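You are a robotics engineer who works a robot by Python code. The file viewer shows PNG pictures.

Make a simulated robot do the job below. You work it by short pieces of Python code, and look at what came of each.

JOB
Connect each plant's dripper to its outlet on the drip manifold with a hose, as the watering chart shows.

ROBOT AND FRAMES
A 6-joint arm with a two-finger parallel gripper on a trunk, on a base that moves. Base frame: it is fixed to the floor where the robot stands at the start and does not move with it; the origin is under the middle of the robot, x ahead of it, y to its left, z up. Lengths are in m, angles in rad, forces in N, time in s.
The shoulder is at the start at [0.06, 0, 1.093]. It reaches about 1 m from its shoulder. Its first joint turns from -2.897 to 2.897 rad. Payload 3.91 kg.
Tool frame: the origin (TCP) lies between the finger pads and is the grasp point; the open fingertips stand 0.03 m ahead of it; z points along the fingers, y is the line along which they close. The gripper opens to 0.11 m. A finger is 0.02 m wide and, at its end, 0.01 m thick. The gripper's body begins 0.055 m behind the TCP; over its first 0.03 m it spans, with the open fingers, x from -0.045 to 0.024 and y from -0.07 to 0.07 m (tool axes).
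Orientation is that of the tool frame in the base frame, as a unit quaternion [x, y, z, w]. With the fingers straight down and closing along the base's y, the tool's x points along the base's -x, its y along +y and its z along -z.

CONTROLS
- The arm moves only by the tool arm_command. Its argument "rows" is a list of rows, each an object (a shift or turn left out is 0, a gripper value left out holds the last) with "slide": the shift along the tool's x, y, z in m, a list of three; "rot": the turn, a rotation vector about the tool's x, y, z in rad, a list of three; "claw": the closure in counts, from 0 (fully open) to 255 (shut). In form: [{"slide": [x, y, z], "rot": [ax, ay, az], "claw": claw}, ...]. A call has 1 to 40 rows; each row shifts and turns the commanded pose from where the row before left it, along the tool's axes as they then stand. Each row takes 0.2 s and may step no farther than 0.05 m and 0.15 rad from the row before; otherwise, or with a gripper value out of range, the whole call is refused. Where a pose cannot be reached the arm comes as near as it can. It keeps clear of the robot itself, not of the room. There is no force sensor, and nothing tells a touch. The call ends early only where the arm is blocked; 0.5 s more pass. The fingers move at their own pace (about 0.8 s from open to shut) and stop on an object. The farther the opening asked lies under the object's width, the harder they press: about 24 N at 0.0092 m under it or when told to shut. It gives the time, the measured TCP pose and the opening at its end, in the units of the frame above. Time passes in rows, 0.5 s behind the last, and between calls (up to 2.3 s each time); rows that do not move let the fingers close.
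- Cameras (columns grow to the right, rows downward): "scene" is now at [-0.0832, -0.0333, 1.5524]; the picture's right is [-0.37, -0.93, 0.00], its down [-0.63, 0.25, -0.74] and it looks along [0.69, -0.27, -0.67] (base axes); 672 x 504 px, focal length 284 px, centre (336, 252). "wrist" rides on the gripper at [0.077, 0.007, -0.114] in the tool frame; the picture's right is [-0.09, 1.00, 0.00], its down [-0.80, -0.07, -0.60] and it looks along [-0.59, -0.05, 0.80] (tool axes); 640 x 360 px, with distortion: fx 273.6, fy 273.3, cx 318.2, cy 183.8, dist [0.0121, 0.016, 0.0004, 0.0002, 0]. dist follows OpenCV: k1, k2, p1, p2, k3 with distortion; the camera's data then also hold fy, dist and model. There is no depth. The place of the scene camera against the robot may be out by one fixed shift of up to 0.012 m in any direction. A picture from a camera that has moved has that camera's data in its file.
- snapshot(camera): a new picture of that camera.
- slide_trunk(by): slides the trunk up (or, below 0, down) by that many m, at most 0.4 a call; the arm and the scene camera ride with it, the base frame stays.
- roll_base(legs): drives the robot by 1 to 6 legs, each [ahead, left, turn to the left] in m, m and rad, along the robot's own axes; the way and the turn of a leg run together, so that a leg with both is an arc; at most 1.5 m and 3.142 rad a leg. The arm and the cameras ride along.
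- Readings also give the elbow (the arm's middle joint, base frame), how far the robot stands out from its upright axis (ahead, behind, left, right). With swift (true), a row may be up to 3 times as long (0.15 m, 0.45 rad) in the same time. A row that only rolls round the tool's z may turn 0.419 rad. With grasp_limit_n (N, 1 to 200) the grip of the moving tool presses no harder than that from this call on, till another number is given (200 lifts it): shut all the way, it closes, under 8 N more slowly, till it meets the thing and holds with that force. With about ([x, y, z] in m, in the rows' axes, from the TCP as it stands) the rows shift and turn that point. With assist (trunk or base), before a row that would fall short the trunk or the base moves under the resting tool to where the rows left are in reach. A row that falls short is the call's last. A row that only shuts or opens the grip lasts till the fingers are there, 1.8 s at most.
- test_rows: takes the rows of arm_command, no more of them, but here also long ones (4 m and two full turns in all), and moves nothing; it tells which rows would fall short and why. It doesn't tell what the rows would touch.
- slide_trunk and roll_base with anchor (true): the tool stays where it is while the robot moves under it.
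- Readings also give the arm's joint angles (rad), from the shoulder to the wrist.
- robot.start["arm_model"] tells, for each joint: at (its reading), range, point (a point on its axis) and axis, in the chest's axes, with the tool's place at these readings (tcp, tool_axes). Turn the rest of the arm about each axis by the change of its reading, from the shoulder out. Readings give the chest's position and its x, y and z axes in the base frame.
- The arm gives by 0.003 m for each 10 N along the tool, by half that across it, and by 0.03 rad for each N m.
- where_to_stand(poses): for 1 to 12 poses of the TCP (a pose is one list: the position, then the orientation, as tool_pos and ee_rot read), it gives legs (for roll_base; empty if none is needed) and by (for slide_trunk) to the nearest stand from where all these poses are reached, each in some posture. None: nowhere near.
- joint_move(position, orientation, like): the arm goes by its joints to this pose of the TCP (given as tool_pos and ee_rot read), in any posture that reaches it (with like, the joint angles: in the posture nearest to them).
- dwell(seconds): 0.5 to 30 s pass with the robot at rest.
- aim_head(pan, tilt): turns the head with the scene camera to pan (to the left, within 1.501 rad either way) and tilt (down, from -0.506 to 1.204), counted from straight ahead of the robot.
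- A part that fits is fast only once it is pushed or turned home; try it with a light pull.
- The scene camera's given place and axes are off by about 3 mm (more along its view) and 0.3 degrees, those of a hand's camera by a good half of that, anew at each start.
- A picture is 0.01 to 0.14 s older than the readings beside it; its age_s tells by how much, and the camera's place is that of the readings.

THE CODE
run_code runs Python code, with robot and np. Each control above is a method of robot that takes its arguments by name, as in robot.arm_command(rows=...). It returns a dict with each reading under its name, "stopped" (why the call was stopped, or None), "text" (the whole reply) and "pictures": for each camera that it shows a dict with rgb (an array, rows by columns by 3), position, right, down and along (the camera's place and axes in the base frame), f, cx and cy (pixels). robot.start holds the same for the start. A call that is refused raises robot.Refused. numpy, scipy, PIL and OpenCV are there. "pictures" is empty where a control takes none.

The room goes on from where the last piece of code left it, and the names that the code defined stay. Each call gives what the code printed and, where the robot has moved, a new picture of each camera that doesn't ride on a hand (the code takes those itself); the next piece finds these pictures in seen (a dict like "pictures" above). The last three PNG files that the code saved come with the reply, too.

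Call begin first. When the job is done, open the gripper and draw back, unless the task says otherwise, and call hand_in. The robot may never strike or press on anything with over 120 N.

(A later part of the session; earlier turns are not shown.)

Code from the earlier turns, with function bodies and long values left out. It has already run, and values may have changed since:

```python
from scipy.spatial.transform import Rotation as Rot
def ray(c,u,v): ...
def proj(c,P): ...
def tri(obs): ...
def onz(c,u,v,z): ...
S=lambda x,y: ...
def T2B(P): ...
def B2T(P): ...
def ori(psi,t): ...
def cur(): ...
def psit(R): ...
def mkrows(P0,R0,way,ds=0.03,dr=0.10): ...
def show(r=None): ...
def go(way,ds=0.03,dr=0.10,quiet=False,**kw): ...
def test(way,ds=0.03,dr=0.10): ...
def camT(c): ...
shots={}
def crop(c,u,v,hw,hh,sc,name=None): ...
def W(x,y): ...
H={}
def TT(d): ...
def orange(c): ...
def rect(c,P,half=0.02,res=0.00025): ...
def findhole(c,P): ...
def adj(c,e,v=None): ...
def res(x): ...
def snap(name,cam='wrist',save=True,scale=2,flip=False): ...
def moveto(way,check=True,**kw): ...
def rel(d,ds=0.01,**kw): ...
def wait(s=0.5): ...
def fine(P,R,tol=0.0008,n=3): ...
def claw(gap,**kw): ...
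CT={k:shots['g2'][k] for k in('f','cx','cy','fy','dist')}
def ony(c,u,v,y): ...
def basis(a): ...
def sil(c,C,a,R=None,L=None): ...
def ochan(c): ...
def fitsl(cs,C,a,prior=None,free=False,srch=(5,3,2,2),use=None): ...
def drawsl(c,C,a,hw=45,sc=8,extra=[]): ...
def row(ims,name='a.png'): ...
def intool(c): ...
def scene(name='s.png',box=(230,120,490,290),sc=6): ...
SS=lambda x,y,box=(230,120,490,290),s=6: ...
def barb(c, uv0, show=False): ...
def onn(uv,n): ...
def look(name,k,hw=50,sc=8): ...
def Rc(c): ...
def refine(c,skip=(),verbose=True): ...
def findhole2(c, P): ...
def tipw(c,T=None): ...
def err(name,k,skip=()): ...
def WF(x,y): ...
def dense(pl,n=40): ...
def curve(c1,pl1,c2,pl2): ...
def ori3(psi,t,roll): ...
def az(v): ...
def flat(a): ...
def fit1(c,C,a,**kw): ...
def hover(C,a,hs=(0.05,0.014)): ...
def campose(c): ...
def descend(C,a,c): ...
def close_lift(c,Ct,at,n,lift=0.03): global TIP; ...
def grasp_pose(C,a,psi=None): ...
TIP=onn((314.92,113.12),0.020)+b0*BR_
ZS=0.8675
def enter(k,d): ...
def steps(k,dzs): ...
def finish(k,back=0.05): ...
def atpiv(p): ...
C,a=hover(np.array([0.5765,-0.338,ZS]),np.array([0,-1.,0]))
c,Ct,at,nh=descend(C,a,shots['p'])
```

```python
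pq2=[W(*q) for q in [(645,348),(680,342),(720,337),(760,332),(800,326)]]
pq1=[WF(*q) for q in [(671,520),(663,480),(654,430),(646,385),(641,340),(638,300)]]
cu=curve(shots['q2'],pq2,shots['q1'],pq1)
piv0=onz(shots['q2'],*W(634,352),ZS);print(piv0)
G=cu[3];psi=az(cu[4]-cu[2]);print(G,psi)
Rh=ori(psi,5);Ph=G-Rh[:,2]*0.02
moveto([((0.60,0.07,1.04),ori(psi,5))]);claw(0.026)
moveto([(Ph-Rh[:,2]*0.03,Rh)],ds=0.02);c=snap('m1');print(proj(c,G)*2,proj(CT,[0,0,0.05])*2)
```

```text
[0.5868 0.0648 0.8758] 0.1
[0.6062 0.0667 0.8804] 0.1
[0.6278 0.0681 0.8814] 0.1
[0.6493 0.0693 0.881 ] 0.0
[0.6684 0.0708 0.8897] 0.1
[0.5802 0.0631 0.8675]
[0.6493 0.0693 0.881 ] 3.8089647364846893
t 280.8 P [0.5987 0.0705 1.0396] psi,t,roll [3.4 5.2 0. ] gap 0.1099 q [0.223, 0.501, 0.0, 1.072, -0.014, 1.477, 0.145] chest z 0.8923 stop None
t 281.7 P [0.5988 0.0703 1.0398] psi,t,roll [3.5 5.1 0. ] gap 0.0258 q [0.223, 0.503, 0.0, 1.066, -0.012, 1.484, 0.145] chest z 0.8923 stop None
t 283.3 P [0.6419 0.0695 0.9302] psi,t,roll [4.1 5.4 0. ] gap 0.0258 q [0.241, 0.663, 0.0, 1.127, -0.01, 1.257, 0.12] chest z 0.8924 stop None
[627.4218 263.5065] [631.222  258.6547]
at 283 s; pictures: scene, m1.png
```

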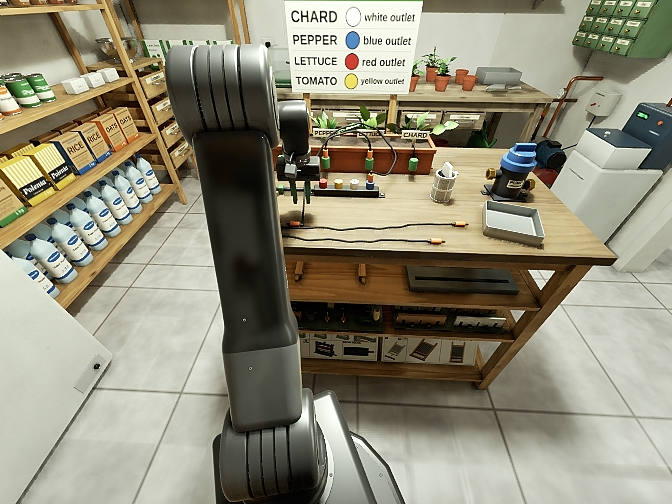

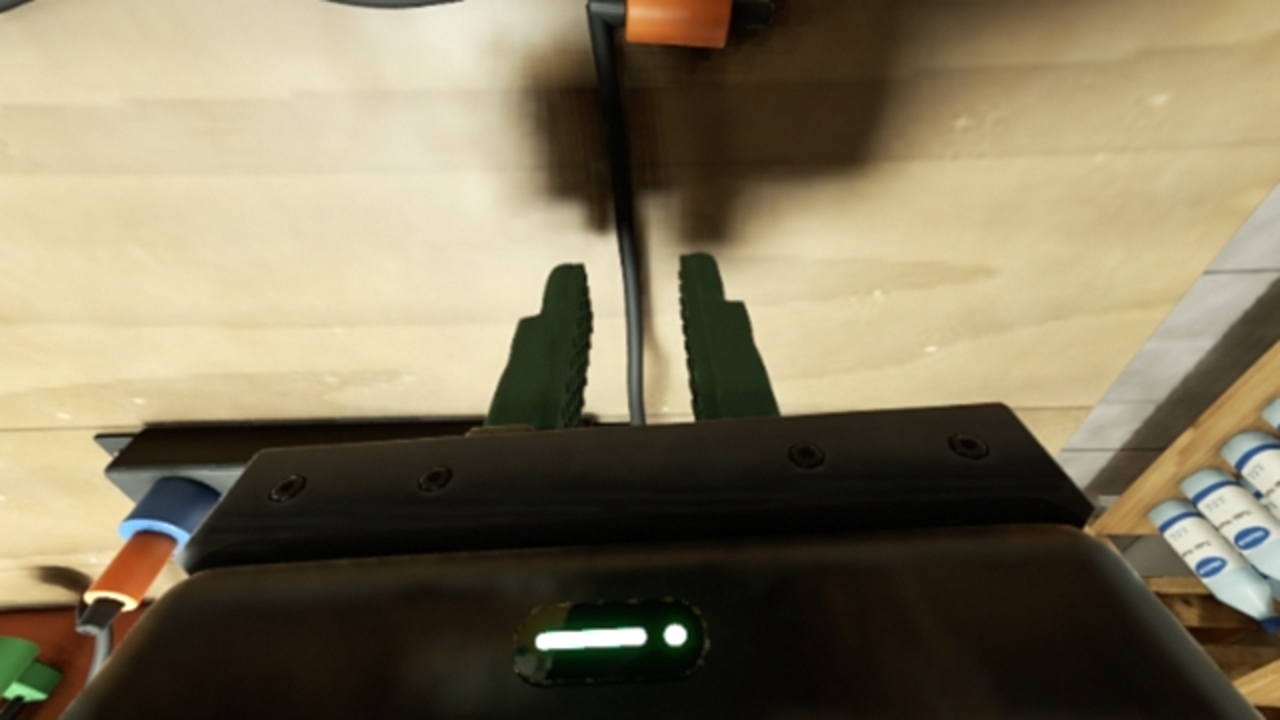

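```python
moveto([(Ph,Rh)],ds=0.008)
claw(0.0,grasp_limit_n=10);wait(0.5)
def atp(p,dpsi):
    D=Rot.from_euler('z',dpsi,degrees=True).as_matrix();return (np.array(p)+D@(Ph-piv0),D@Rh)
moveto([atp([0.59,0.075,0.93],0),atp([0.615,0.17,0.935],-22),atp([0.635,0.24,0.93],-34)],ds=0.01);wait(1.0)
snap('m2');scene(box=(200,100,460,270));
```

```text
t 284.6 P [0.6523 0.067  0.9019] psi,t,roll [3.4 4.7 0.1] gap 0.0258 q [0.248, 0.71, 0.0, 1.133, -0.01, 1.216, 0.122] chest z 0.8923 stop None
t 286.1 P [0.6526 0.0669 0.9024] psi,t,roll [3.4 4.8 0.1] gap 0.0054 q [0.25, 0.71, 0.0, 1.131, -0.009, 1.216, 0.122] chest z 0.8923 stop None
t 292.1 P [0.692  0.2078 0.9634] psi,t,roll [-29.8   5.3   0.2] gap 0.0053 q [0.03, 0.834, 0.0, 0.747, -0.073, 1.501, 0.923] chest z 0.8913 stop None
at 293 s; pictures: scene, m2.png, s.png
```

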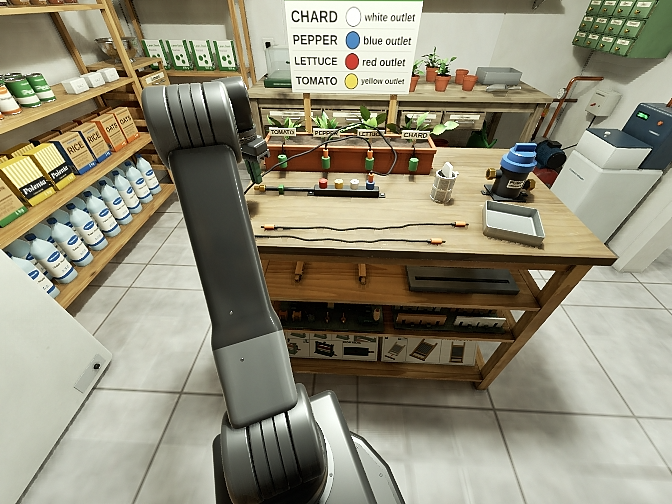

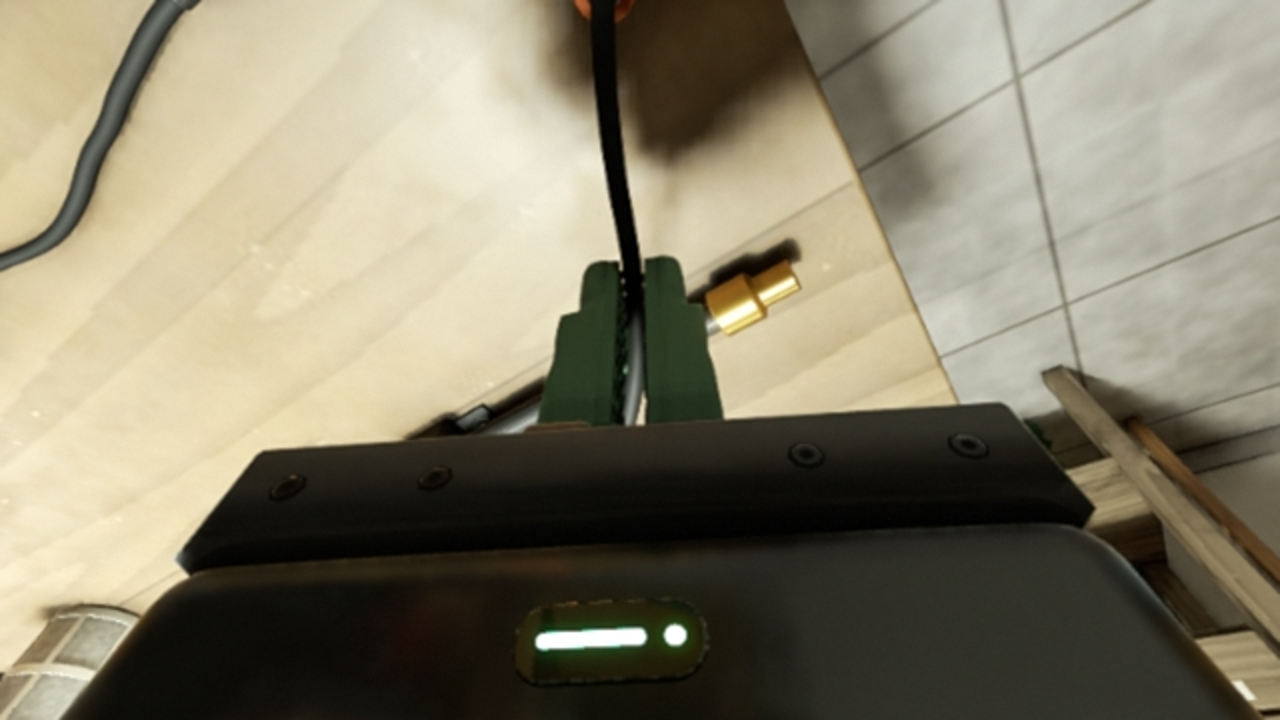

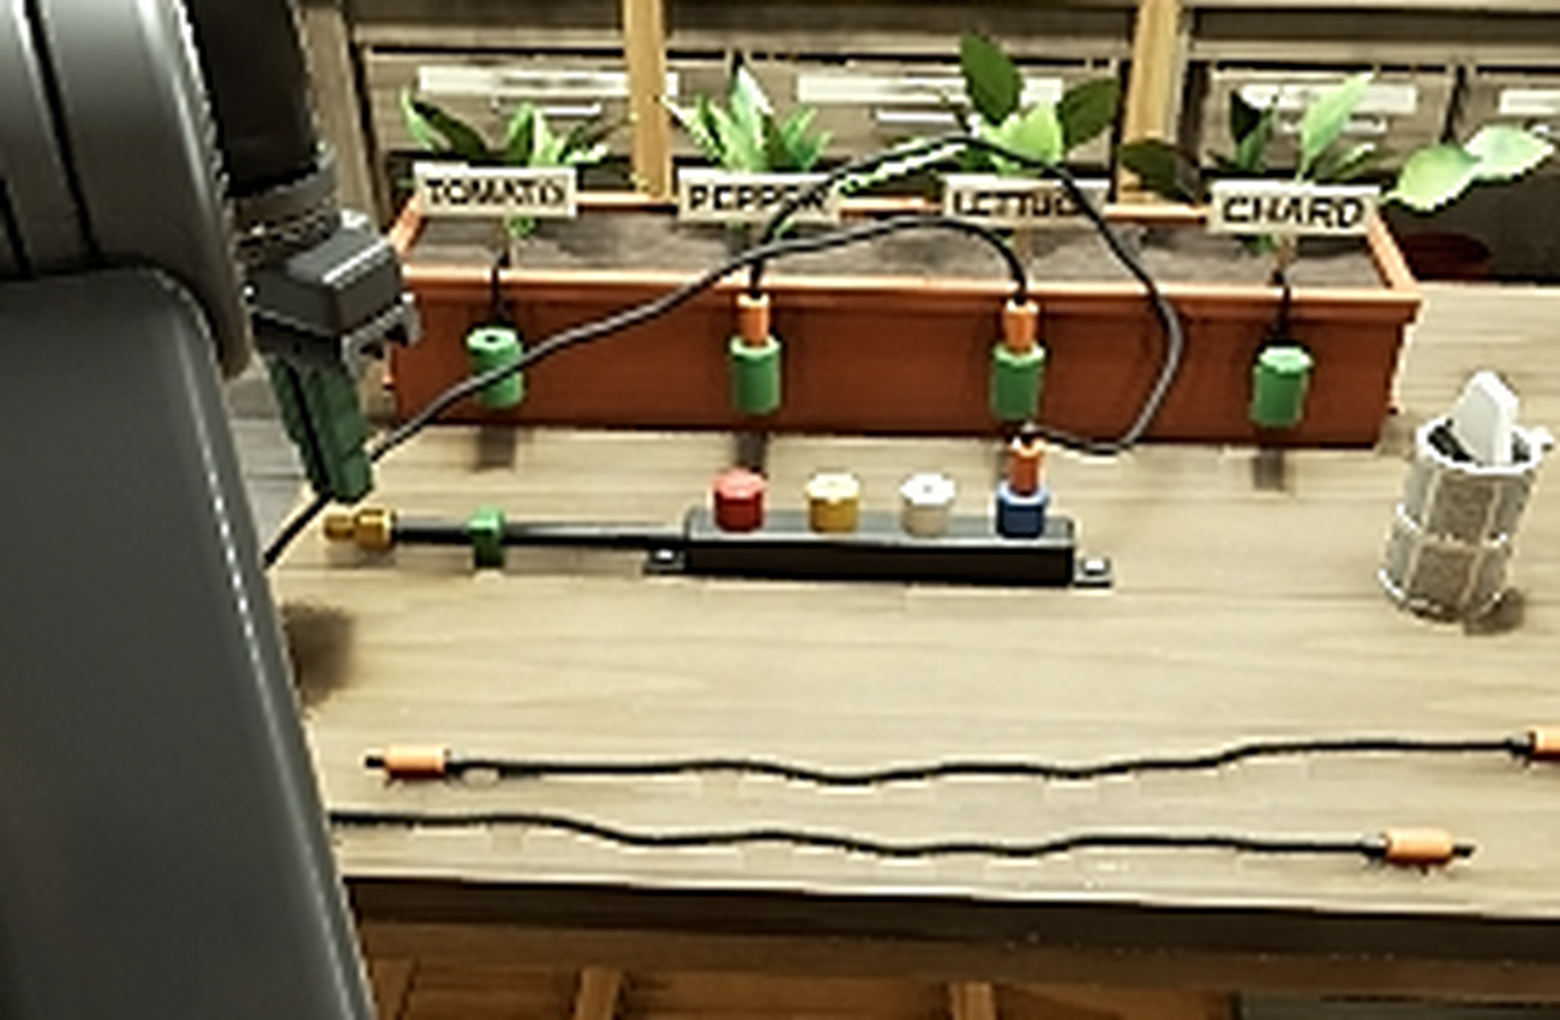

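```python
way=[atp([0.637,0.243,0.919],-34)]
for th in(15,30,45,60,75,88):
    t=np.radians(th);way.append(atp([0.637,0.243-0.054*np.sin(t),0.863+0.047*np.cos(t)+0.004*np.sin(t)+0.005],-34+th/15))
moveto(way,ds=0.005);snap('m2',save=False)
claw(0.012,grasp_limit_n=200);wait(1.0);claw(0.026)
P,R=cur();moveto([(P-R[:,2]*0.07+[-0.01,0.01,0],R)],ds=0.012)
moveto([((0.62,0.18,1.02),ori(-90,-40))]);claw(0.034);snap('m3');scene(box=(200,100,460,270));
```

```text
t 297.9 P [0.6993 0.1621 0.9085] psi,t,roll [-24.7   4.9  -0.3] gap 0.0053 q [0.099, 0.853, 0.0, 0.864, -0.065, 1.363, 0.773] chest z 0.8913 stop None
t 298.6 P [0.6993 0.1621 0.9086] psi,t,roll [-24.7   4.9  -0.4] gap 0.0124 q [0.099, 0.855, 0.0, 0.862, -0.065, 1.365, 0.773] chest z 0.8913 stop None
t 301.0 P [0.6993 0.1622 0.9087] psi,t,roll [-24.6   4.7  -0.4] gap 0.0254 q [0.099, 0.855, 0.0, 0.862, -0.065, 1.368, 0.773] chest z 0.8913 stop None
t 303.1 P [0.6847 0.1752 0.9792] psi,t,roll [-24.6   4.7  -0.4] gap 0.0254 q [0.075, 0.791, 0.0, 0.782, -0.065, 1.513, 0.789] chest z 0.8913 stop None
t 306.7 P [0.6188 0.1802 1.0171] psi,t,roll [-90.1 -40.3  -0. ] gap 0.0254 q [0.3, 0.604, 0.0, 0.988, 0.698, 1.47, 1.656] chest z 0.8913 stop None
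t 307.2 P [0.6184 0.1806 1.0179] psi,t,roll [-90.1 -40.3  -0. ] gap 0.0345 q [0.3, 0.602, 0.0, 0.99, 0.7, 1.47, 1.656] chest z 0.8913 stop None
at 307 s; pictures: scene, m3.png, s.png
```

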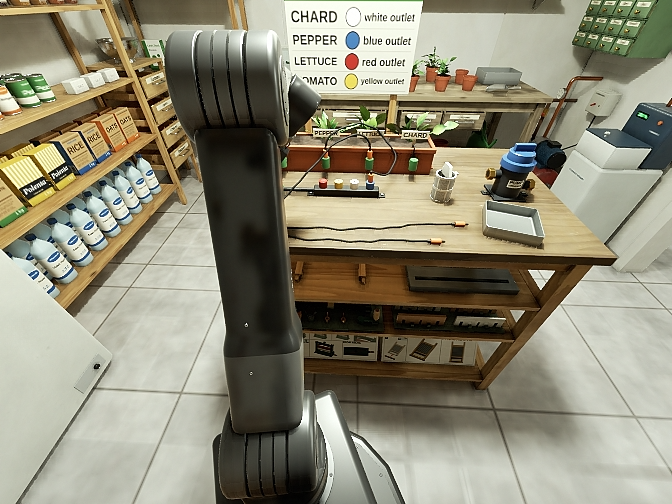

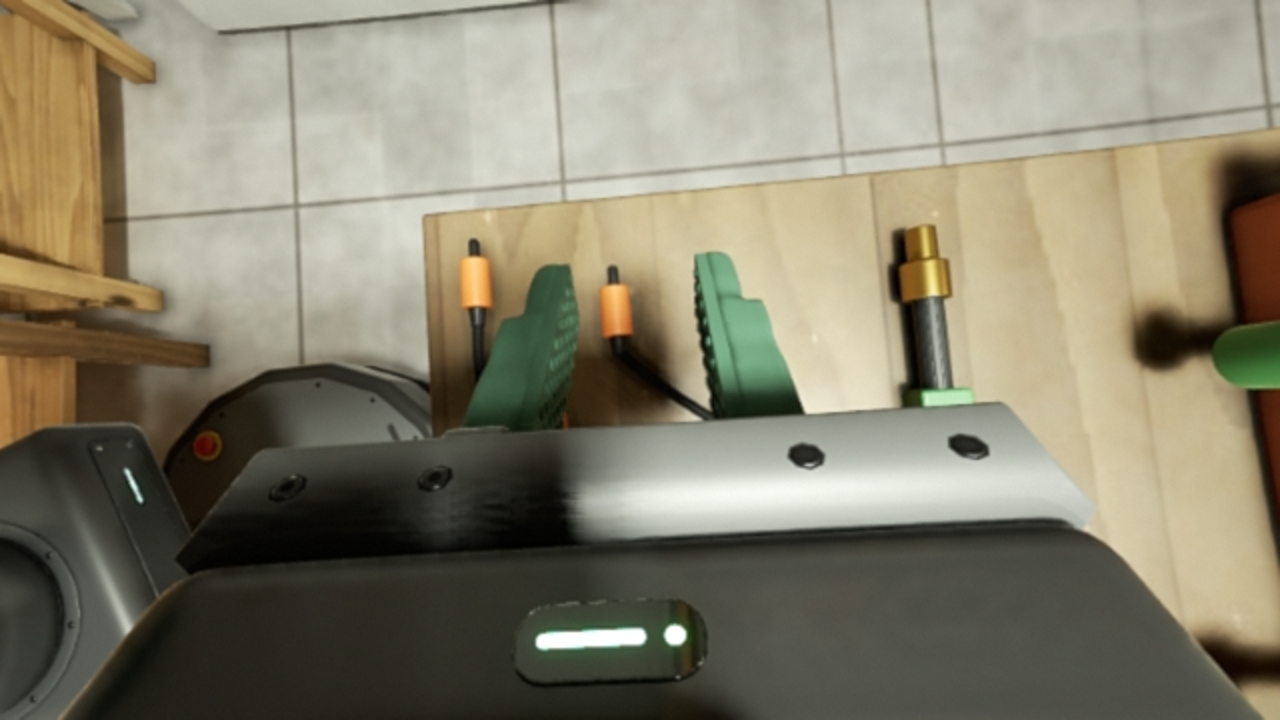

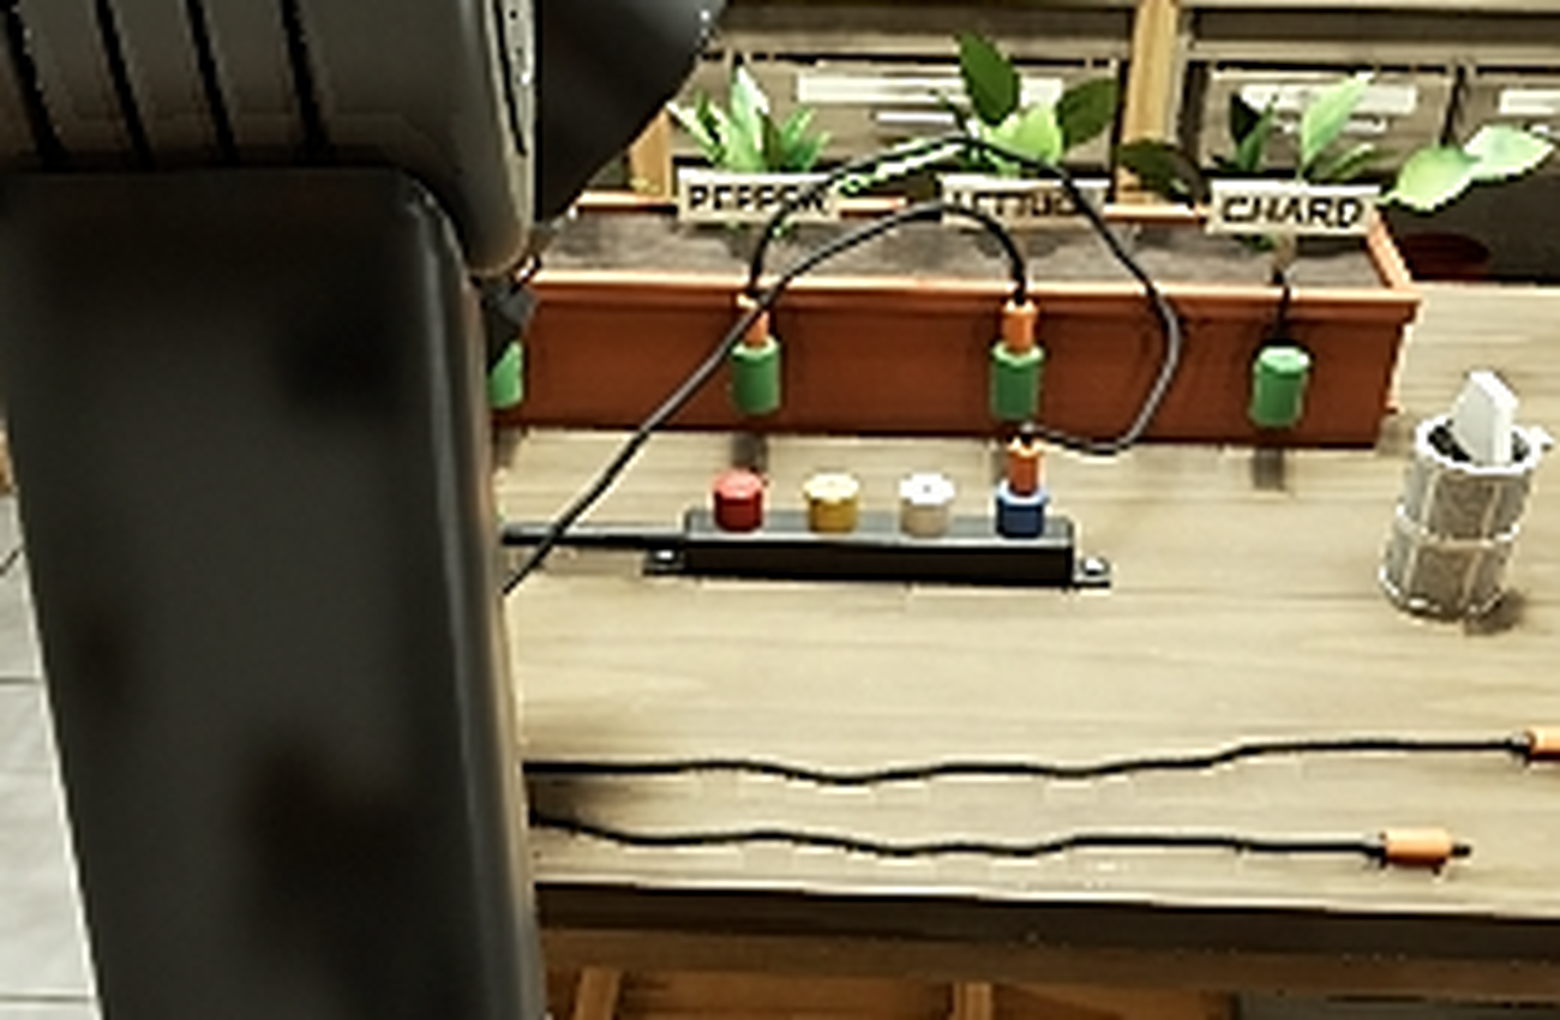

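```python
c=shots['m3']
C=onz(c,*W(616,310),ZS);a=flat(onz(c,*W(612,268),ZS)-C)
C,a,e=fit1(c,C,a);print(C,az(a))
C,a=hover(C,a);snap('w');
```

```text
[0.602  0.2155 0.8674] 91.4762154921826
t 308.9 P [0.6032 0.1963 0.9377] psi,t,roll [-88.3 -44.8   0.1] gap 0.0345 q [0.3, 0.656, 0.0, 1.155, 0.806, 1.328, 1.466] chest z 0.8914 stop None
sleeve [0.6025 0.2161 0.8674] az 90.8 tilt 0.03 0.37
t 310.0 P [0.6033 0.1981 0.9002] psi,t,roll [-88.9 -44.7   0.1] gap 0.0345 q [0.298, 0.698, 0.0, 1.194, 0.826, 1.264, 1.414] chest z 0.8914 stop None
sleeve [0.6015 0.2172 0.867 ] az 90.4 tilt 0.05 0.52
at 310 s; pictures: scene, a.png, w.png
```

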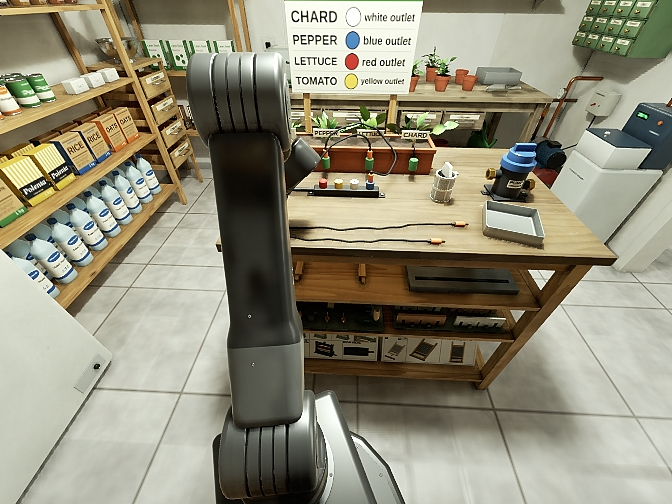

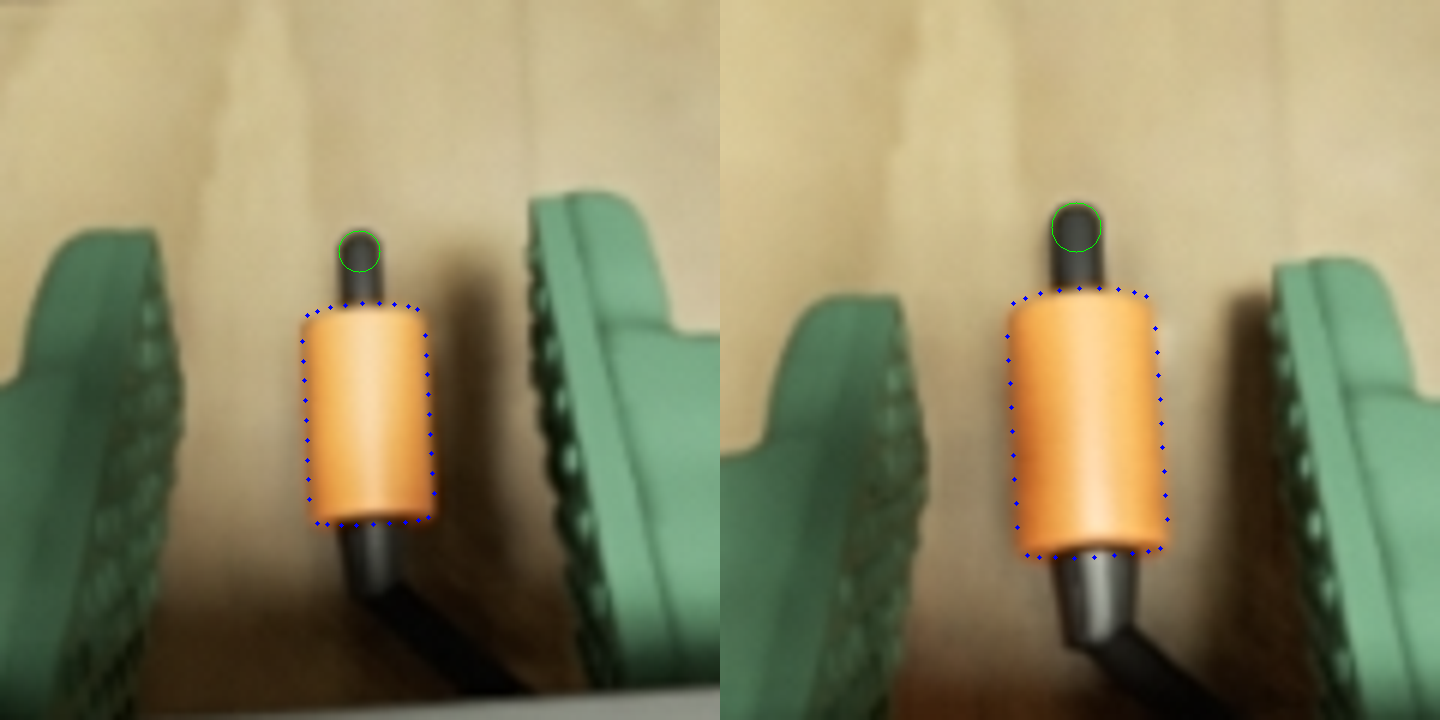

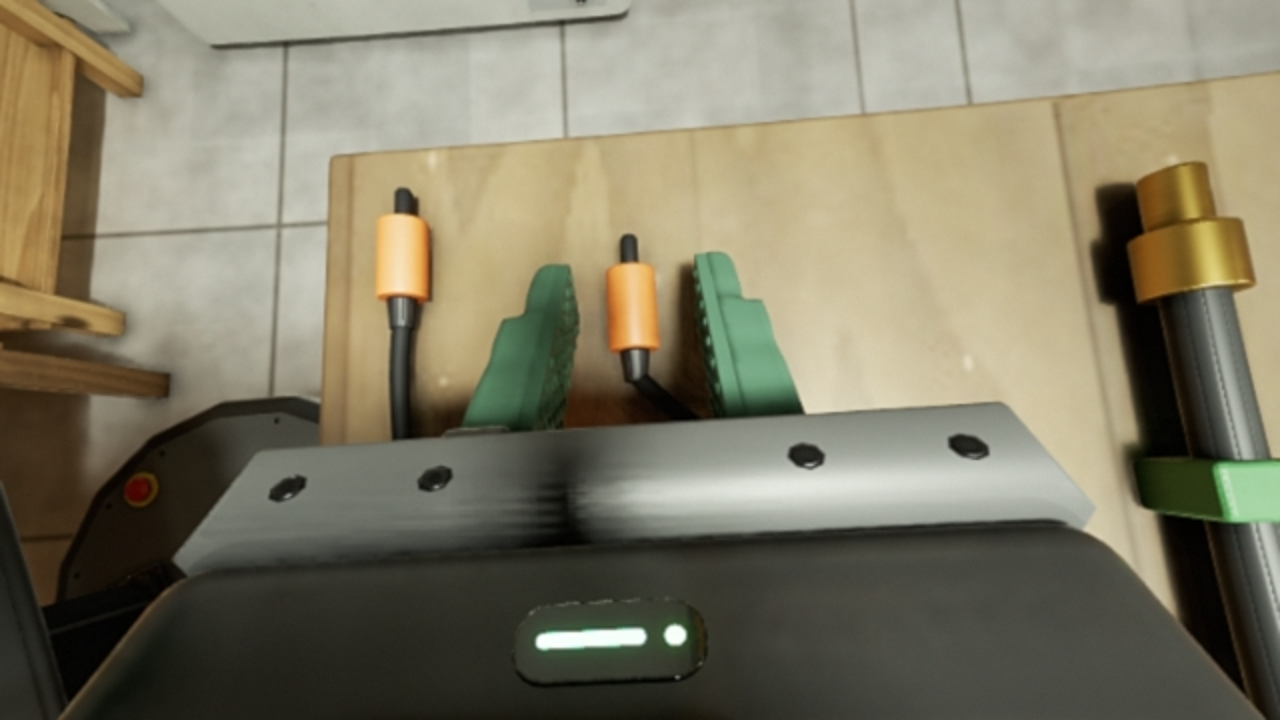

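```python
c,Ct,at,nh=descend(C,a,shots['p'])
close_lift(c,Ct,at,0.020)
k='red';Ri=ori(-12,45);Pi=H[k]-Ri@TIP
moveto([((0.61,0.18,0.98),ori(-75,-20)),((0.635,0.13,1.01),ori(-40,25)),((0.67,0.07,1.0),ori(-18,45)),(Pi+[0,0,0.03],Ri)],ds=0.015,dr=0.08)
snap('w',flip=True);scene(box=(230,100,490,270));
```

```text
t 310.9 P [0.6036 0.1973 0.8889] psi,t,roll [-89.3 -44.9   0. ] gap 0.0348 q [0.298, 0.712, 0.0, 1.208, 0.833, 1.243, 1.398] chest z 0.8914 stop None
b,n,y 0.01977990309435224 0.02522739996451079 -0.0008204014491766031 tilt -0.031034124991868473 -0.0004478646256209926 n by height 0.021364582889388917
t 311.7 P [0.6036 0.1972 0.8891] psi,t,roll [-89.3 -44.9  -0.1] gap 0.0146 q [0.3, 0.712, 0.0, 1.208, 0.833, 1.243, 1.398] chest z 0.8913 stop None
t 313.0 P [0.603  0.1979 0.9176] psi,t,roll [-89.5 -44.8   0. ] gap 0.0146 q [0.298, 0.674, 0.0, 1.185, 0.819, 1.285, 1.447] chest z 0.8913 stop None
barb px [312.2941 113.4739   5.0759  -0.0025] b 0.039919625292318815 y -0.0006808330252827555
barb px [315.6845 112.085    5.1351   0.0111] b 0.04062215791776805 y 0.0014186800271748833
barb px [315.616  111.8377   4.9725   0.0256] b 0.04078255116539023 y 0.001386822893783799
t 320.6 P [0.7396 0.0215 0.9842] psi,t,roll [-11.7  44.9   0.3] gap 0.0146 q [0.279, 0.621, 0.0, 1.3, -0.51, 0.522, 0.71] chest z 0.8913 stop None
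at 321 s; pictures: scene, a.png, w.png, s.png
```

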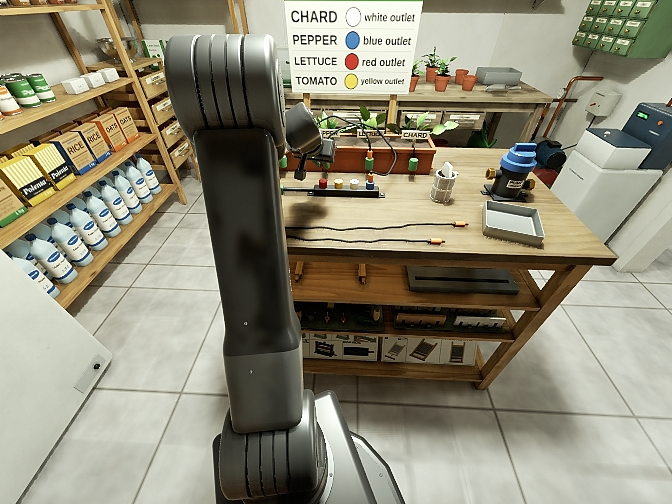

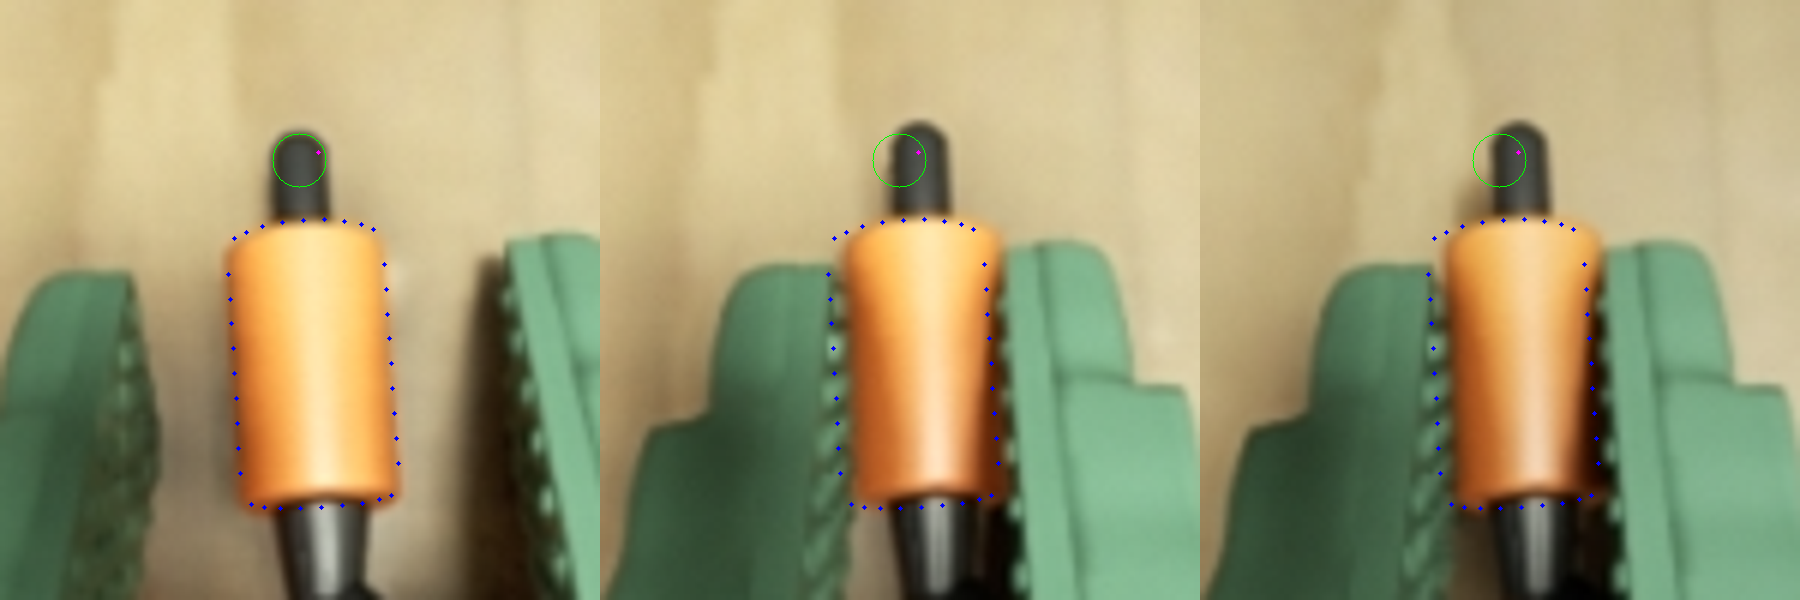

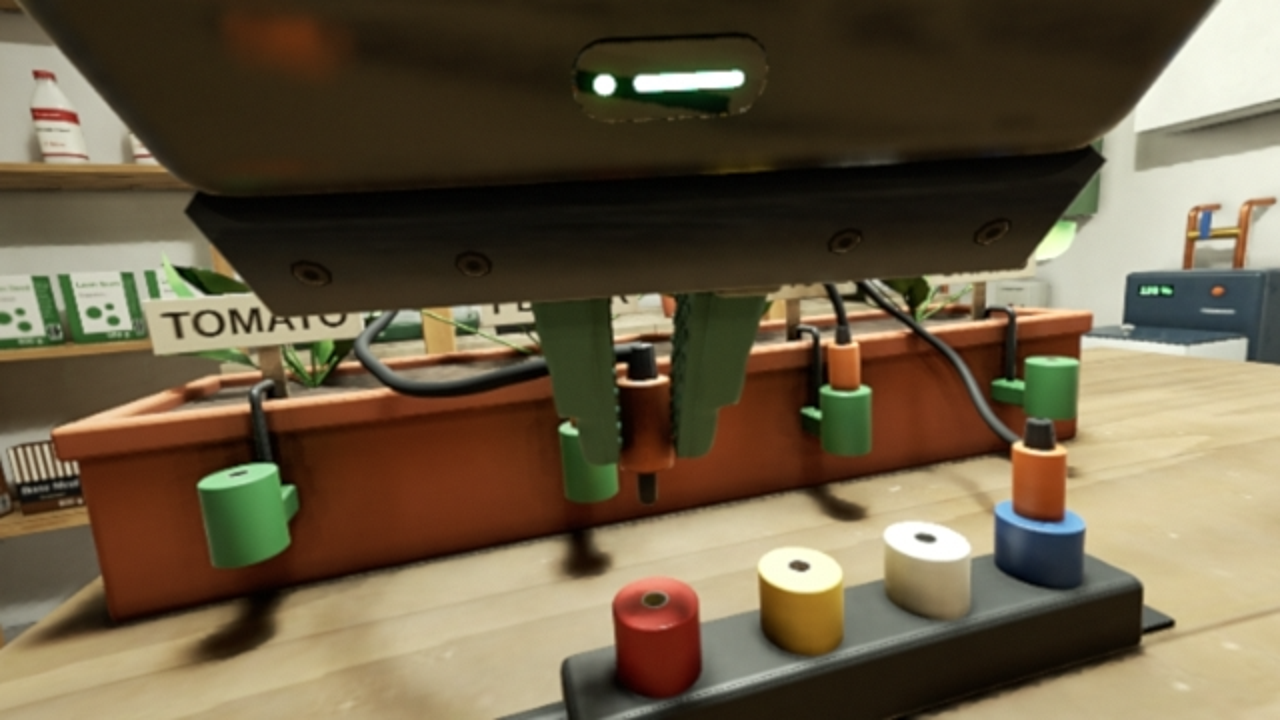

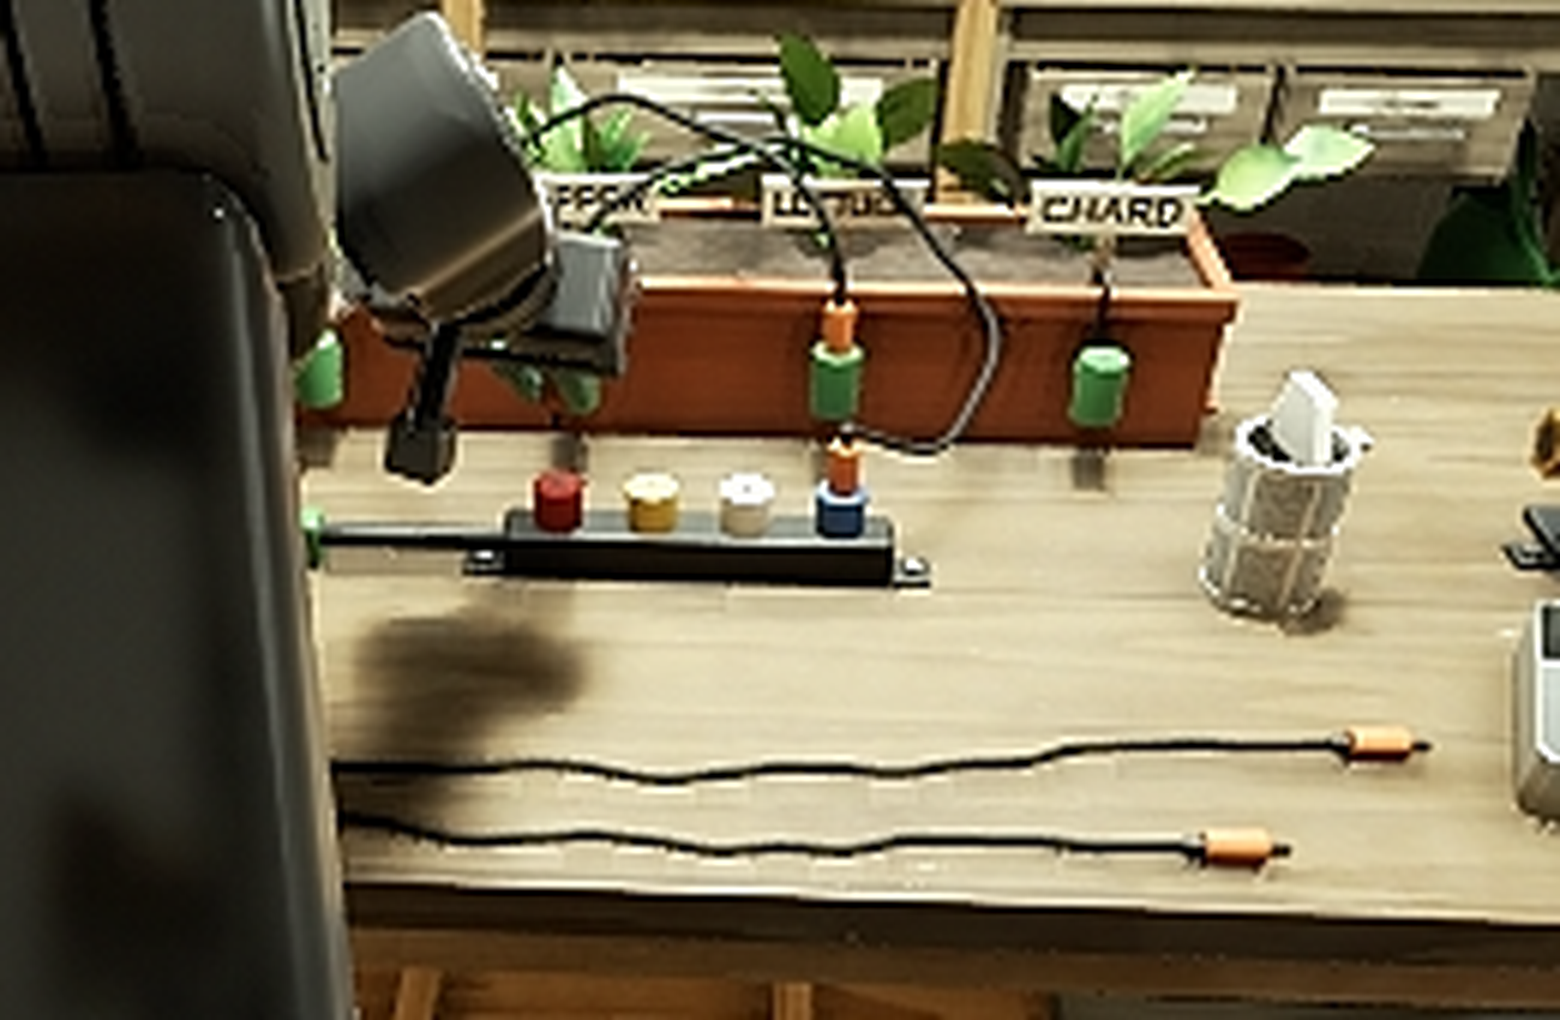

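```python
moveto([(Pi+[0,0,0.009],Ri)],ds=0.008)
look('i1',k);d=err('i1',k)
d=enter(k,d)
```

```text
t 321.8 P [0.7394 0.0201 0.9626] psi,t,roll [-11.7  44.9   0.3] gap 0.0146 q [0.284, 0.639, 0.0, 1.349, -0.567, 0.463, 0.775] chest z 0.8913 stop None
holes ['white', 'yellow', 'tomato'] res [-0.   0.   0.   0.1  0.1 -0.2] shift mm [-0.6  0.4 -0.2]
tip-hole mm [-0.8 -1.   8.1]
t 322.6 P [0.7404 0.0211 0.9585] psi,t,roll [-11.8  45.   -0.2] gap 0.0146 q [0.281, 0.644, 0.0, 1.358, -0.599, 0.457, 0.803] chest z 0.8913 stop None
holes ['white', 'yellow', 'tomato'] res [-0.1 -0.   0.1  0.1  0.  -0.2] shift mm [-0.3  0.4 -0.5]
tip-hole mm [-0.9  0.7  4.2]
t 324.1 P [0.7406 0.0217 0.9499] psi,t,roll [-11.9  45.2  -0.2] gap 0.0146 q [0.283, 0.656, 0.0, 1.368, -0.628, 0.435, 0.834] chest z 0.8917 stop None
holes ['white', 'yellow', 'tomato'] res [ 0.2  0.1 -0.2 -0.   0.  -0.1] shift mm [ 0.   0.1 -0.2]
tip-hole mm [ 0.7  0.2 -4.1]
at 324 s; pictures: scene, a.png
```

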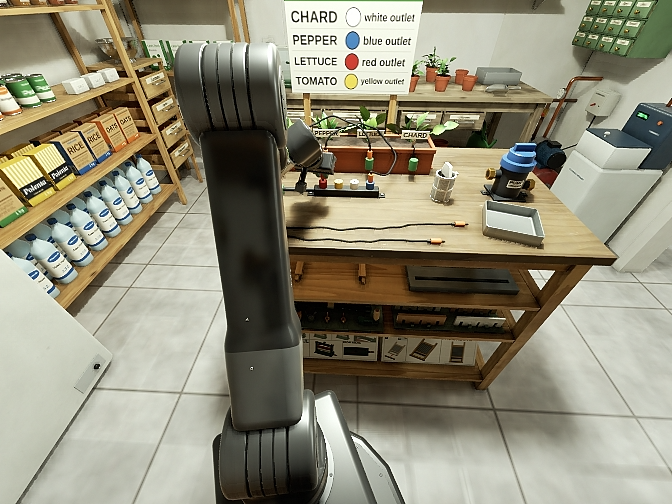

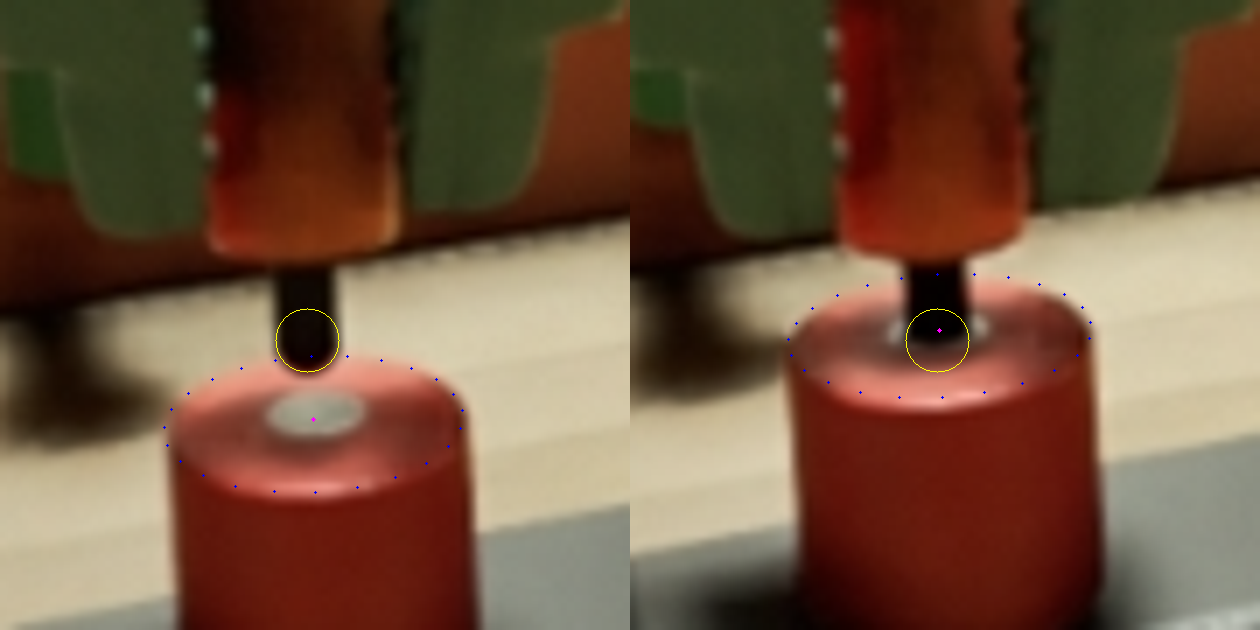

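```python
steps(k,[-0.007,-0.005,-0.003])
```

```text
t 325.1 P [0.7394 0.0221 0.9454] psi,t,roll [-11.9  45.7  -0.3] gap 0.0146 q [0.284, 0.66, 0.0, 1.386, -0.67, 0.412, 0.878] chest z 0.8917 stop None
holes ['white', 'yellow', 'tomato'] res [ 0.   0.   0.   0.1  0.  -0.2] shift mm [ 0.1  0.4 -0. ]
tip-hole mm [ 0.4  0.2 -7.8]
t 326.0 P [0.7402 0.0212 0.9406] psi,t,roll [-11.9  45.8  -0.2] gap 0.0146 q [0.288, 0.665, 0.0, 1.393, -0.684, 0.4, 0.89] chest z 0.8917 stop None
holes ['white', 'yellow'] res [-0.   0.   0.1  0. ] shift mm [0.3 0.7 0.3]
tip-hole mm [  0.2   0.4 -12.4]
t 326.7 P [0.7399 0.0212 0.9404] psi,t,roll [-11.7  46.1   0. ] gap 0.0146 q [0.29, 0.665, 0.0, 1.401, -0.702, 0.386, 0.908] chest z 0.8918 stop None
holes ['white', 'yellow'] res [-0.2  0.1  0.2 -0.1] shift mm [-0.3  0.3 -0.1]
tip-hole mm [  1.2  -0.2 -12.7]
at 327 s; pictures: scene, a.png
```

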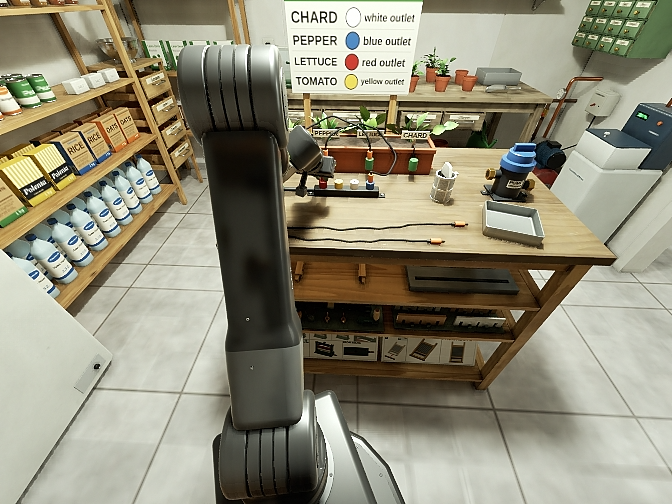

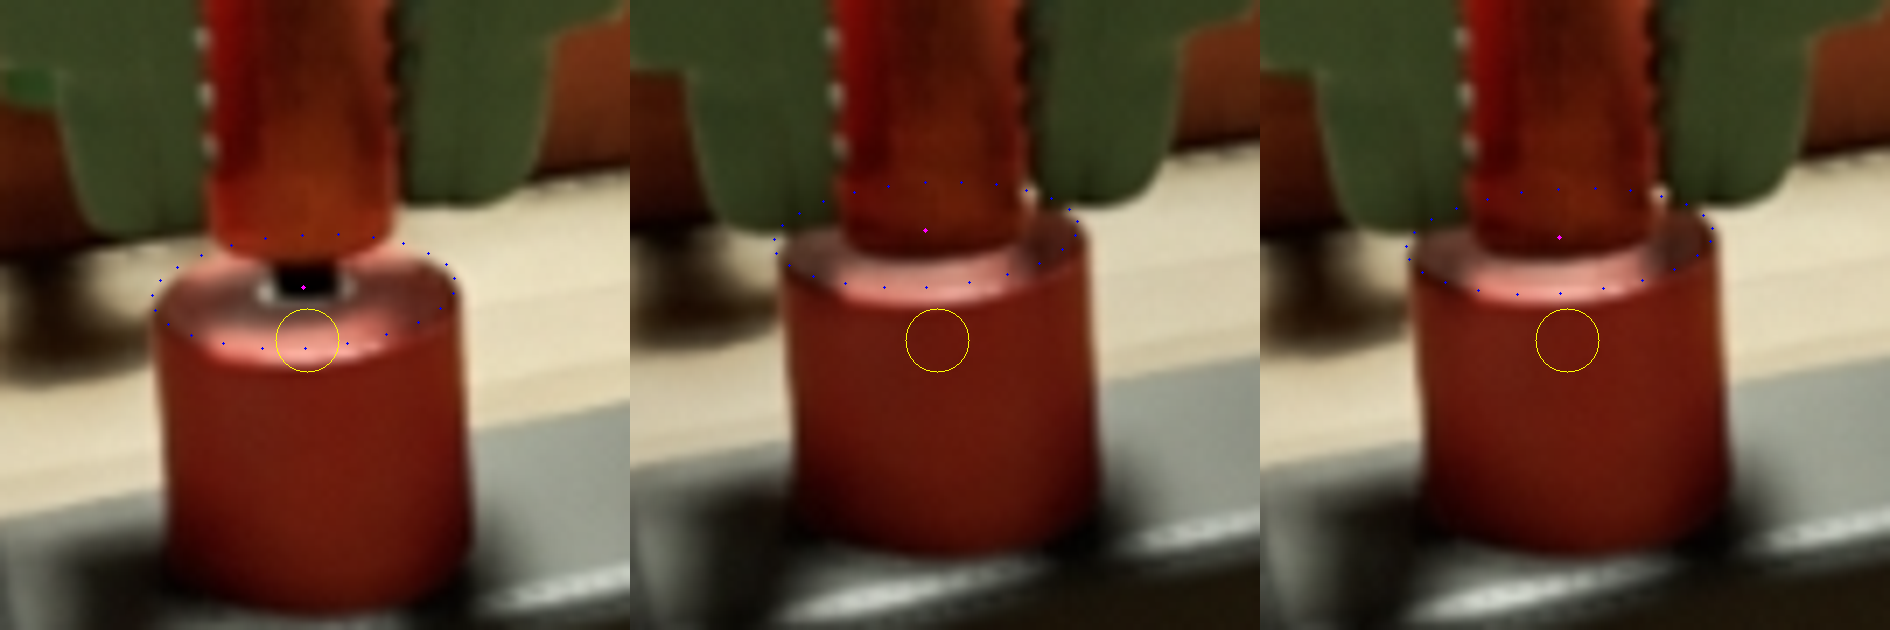

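```python
finish(k)
moveto([((0.62,0.0,1.0),ori(0,35))],ds=0.02);snap('w',flip=True)
moveto([((0.58,-0.15,1.05),ori(40,0)),((0.605,-0.32,1.0),ori(90,-40))]);snap('m3');
```

```text
t 327.7 P [0.7406 0.0211 0.9409] psi,t,roll [-11.6  44.8  -0.1] gap 0.0146 q [0.286, 0.663, 0.0, 1.379, -0.63, 0.421, 0.84] chest z 0.893 stop None
holes ['white', 'yellow', 'tomato'] res [ 0.   0.   0.   0.1  0.  -0.2] shift mm [0.2 0.7 0.2]
tip-hole mm [  0.4   0.2 -12.5]
t 328.7 P [0.7402 0.0213 0.9405] psi,t,roll [-11.9  45.7  -0.2] gap 0.0146 q [0.286, 0.667, 0.0, 1.393, -0.686, 0.4, 0.894] chest z 0.8936 stop None
holes ['white', 'yellow', 'tomato'] res [-0.2 -0.1  0.4  0.1 -0.  -0.1] shift mm [ 0.2  0.5 -0.1]
tip-hole mm [  0.3   0.2 -12.7]
t 329.4 P [0.7407 0.0212 0.9409] psi,t,roll [-11.9  44.9  -0.2] gap 0.0146 q [0.286, 0.665, 0.0, 1.379, -0.641, 0.421, 0.85] chest z 0.8917 stop None
t 330.2 P [0.7417 0.0217 0.9414] psi,t,roll [-11.9  45.3  -0.2] gap 0.0335 q [0.286, 0.665, 0.0, 1.381, -0.654, 0.415, 0.862] chest z 0.892 stop None
t 331.7 P [0.6925 0.0321 0.9593] psi,t,roll [-11.8  45.3  -0.1] gap 0.0335 q [0.258, 0.548, 0.0, 1.531, -0.733, 0.405, 0.963] chest z 0.8919 stop None
t 333.7 P [0.62   0.0014 1.0007] psi,t,roll [-0.4 34.6  0.3] gap 0.0335 q [0.337, 0.372, 0.0, 1.475, -0.082, 0.693, 0.148] chest z 0.8919 stop None
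t 339.0 P [ 0.6061 -0.3215  1.0007] psi,t,roll [ 89.9 -40.1  -0.2] gap 0.0335 q [0.717, 0.703, 0.0, 1.112, -0.724, 1.197, -1.625] chest z 0.8927 stop None
at 339 s; pictures: scene, a.png, w.png, m3.png
```

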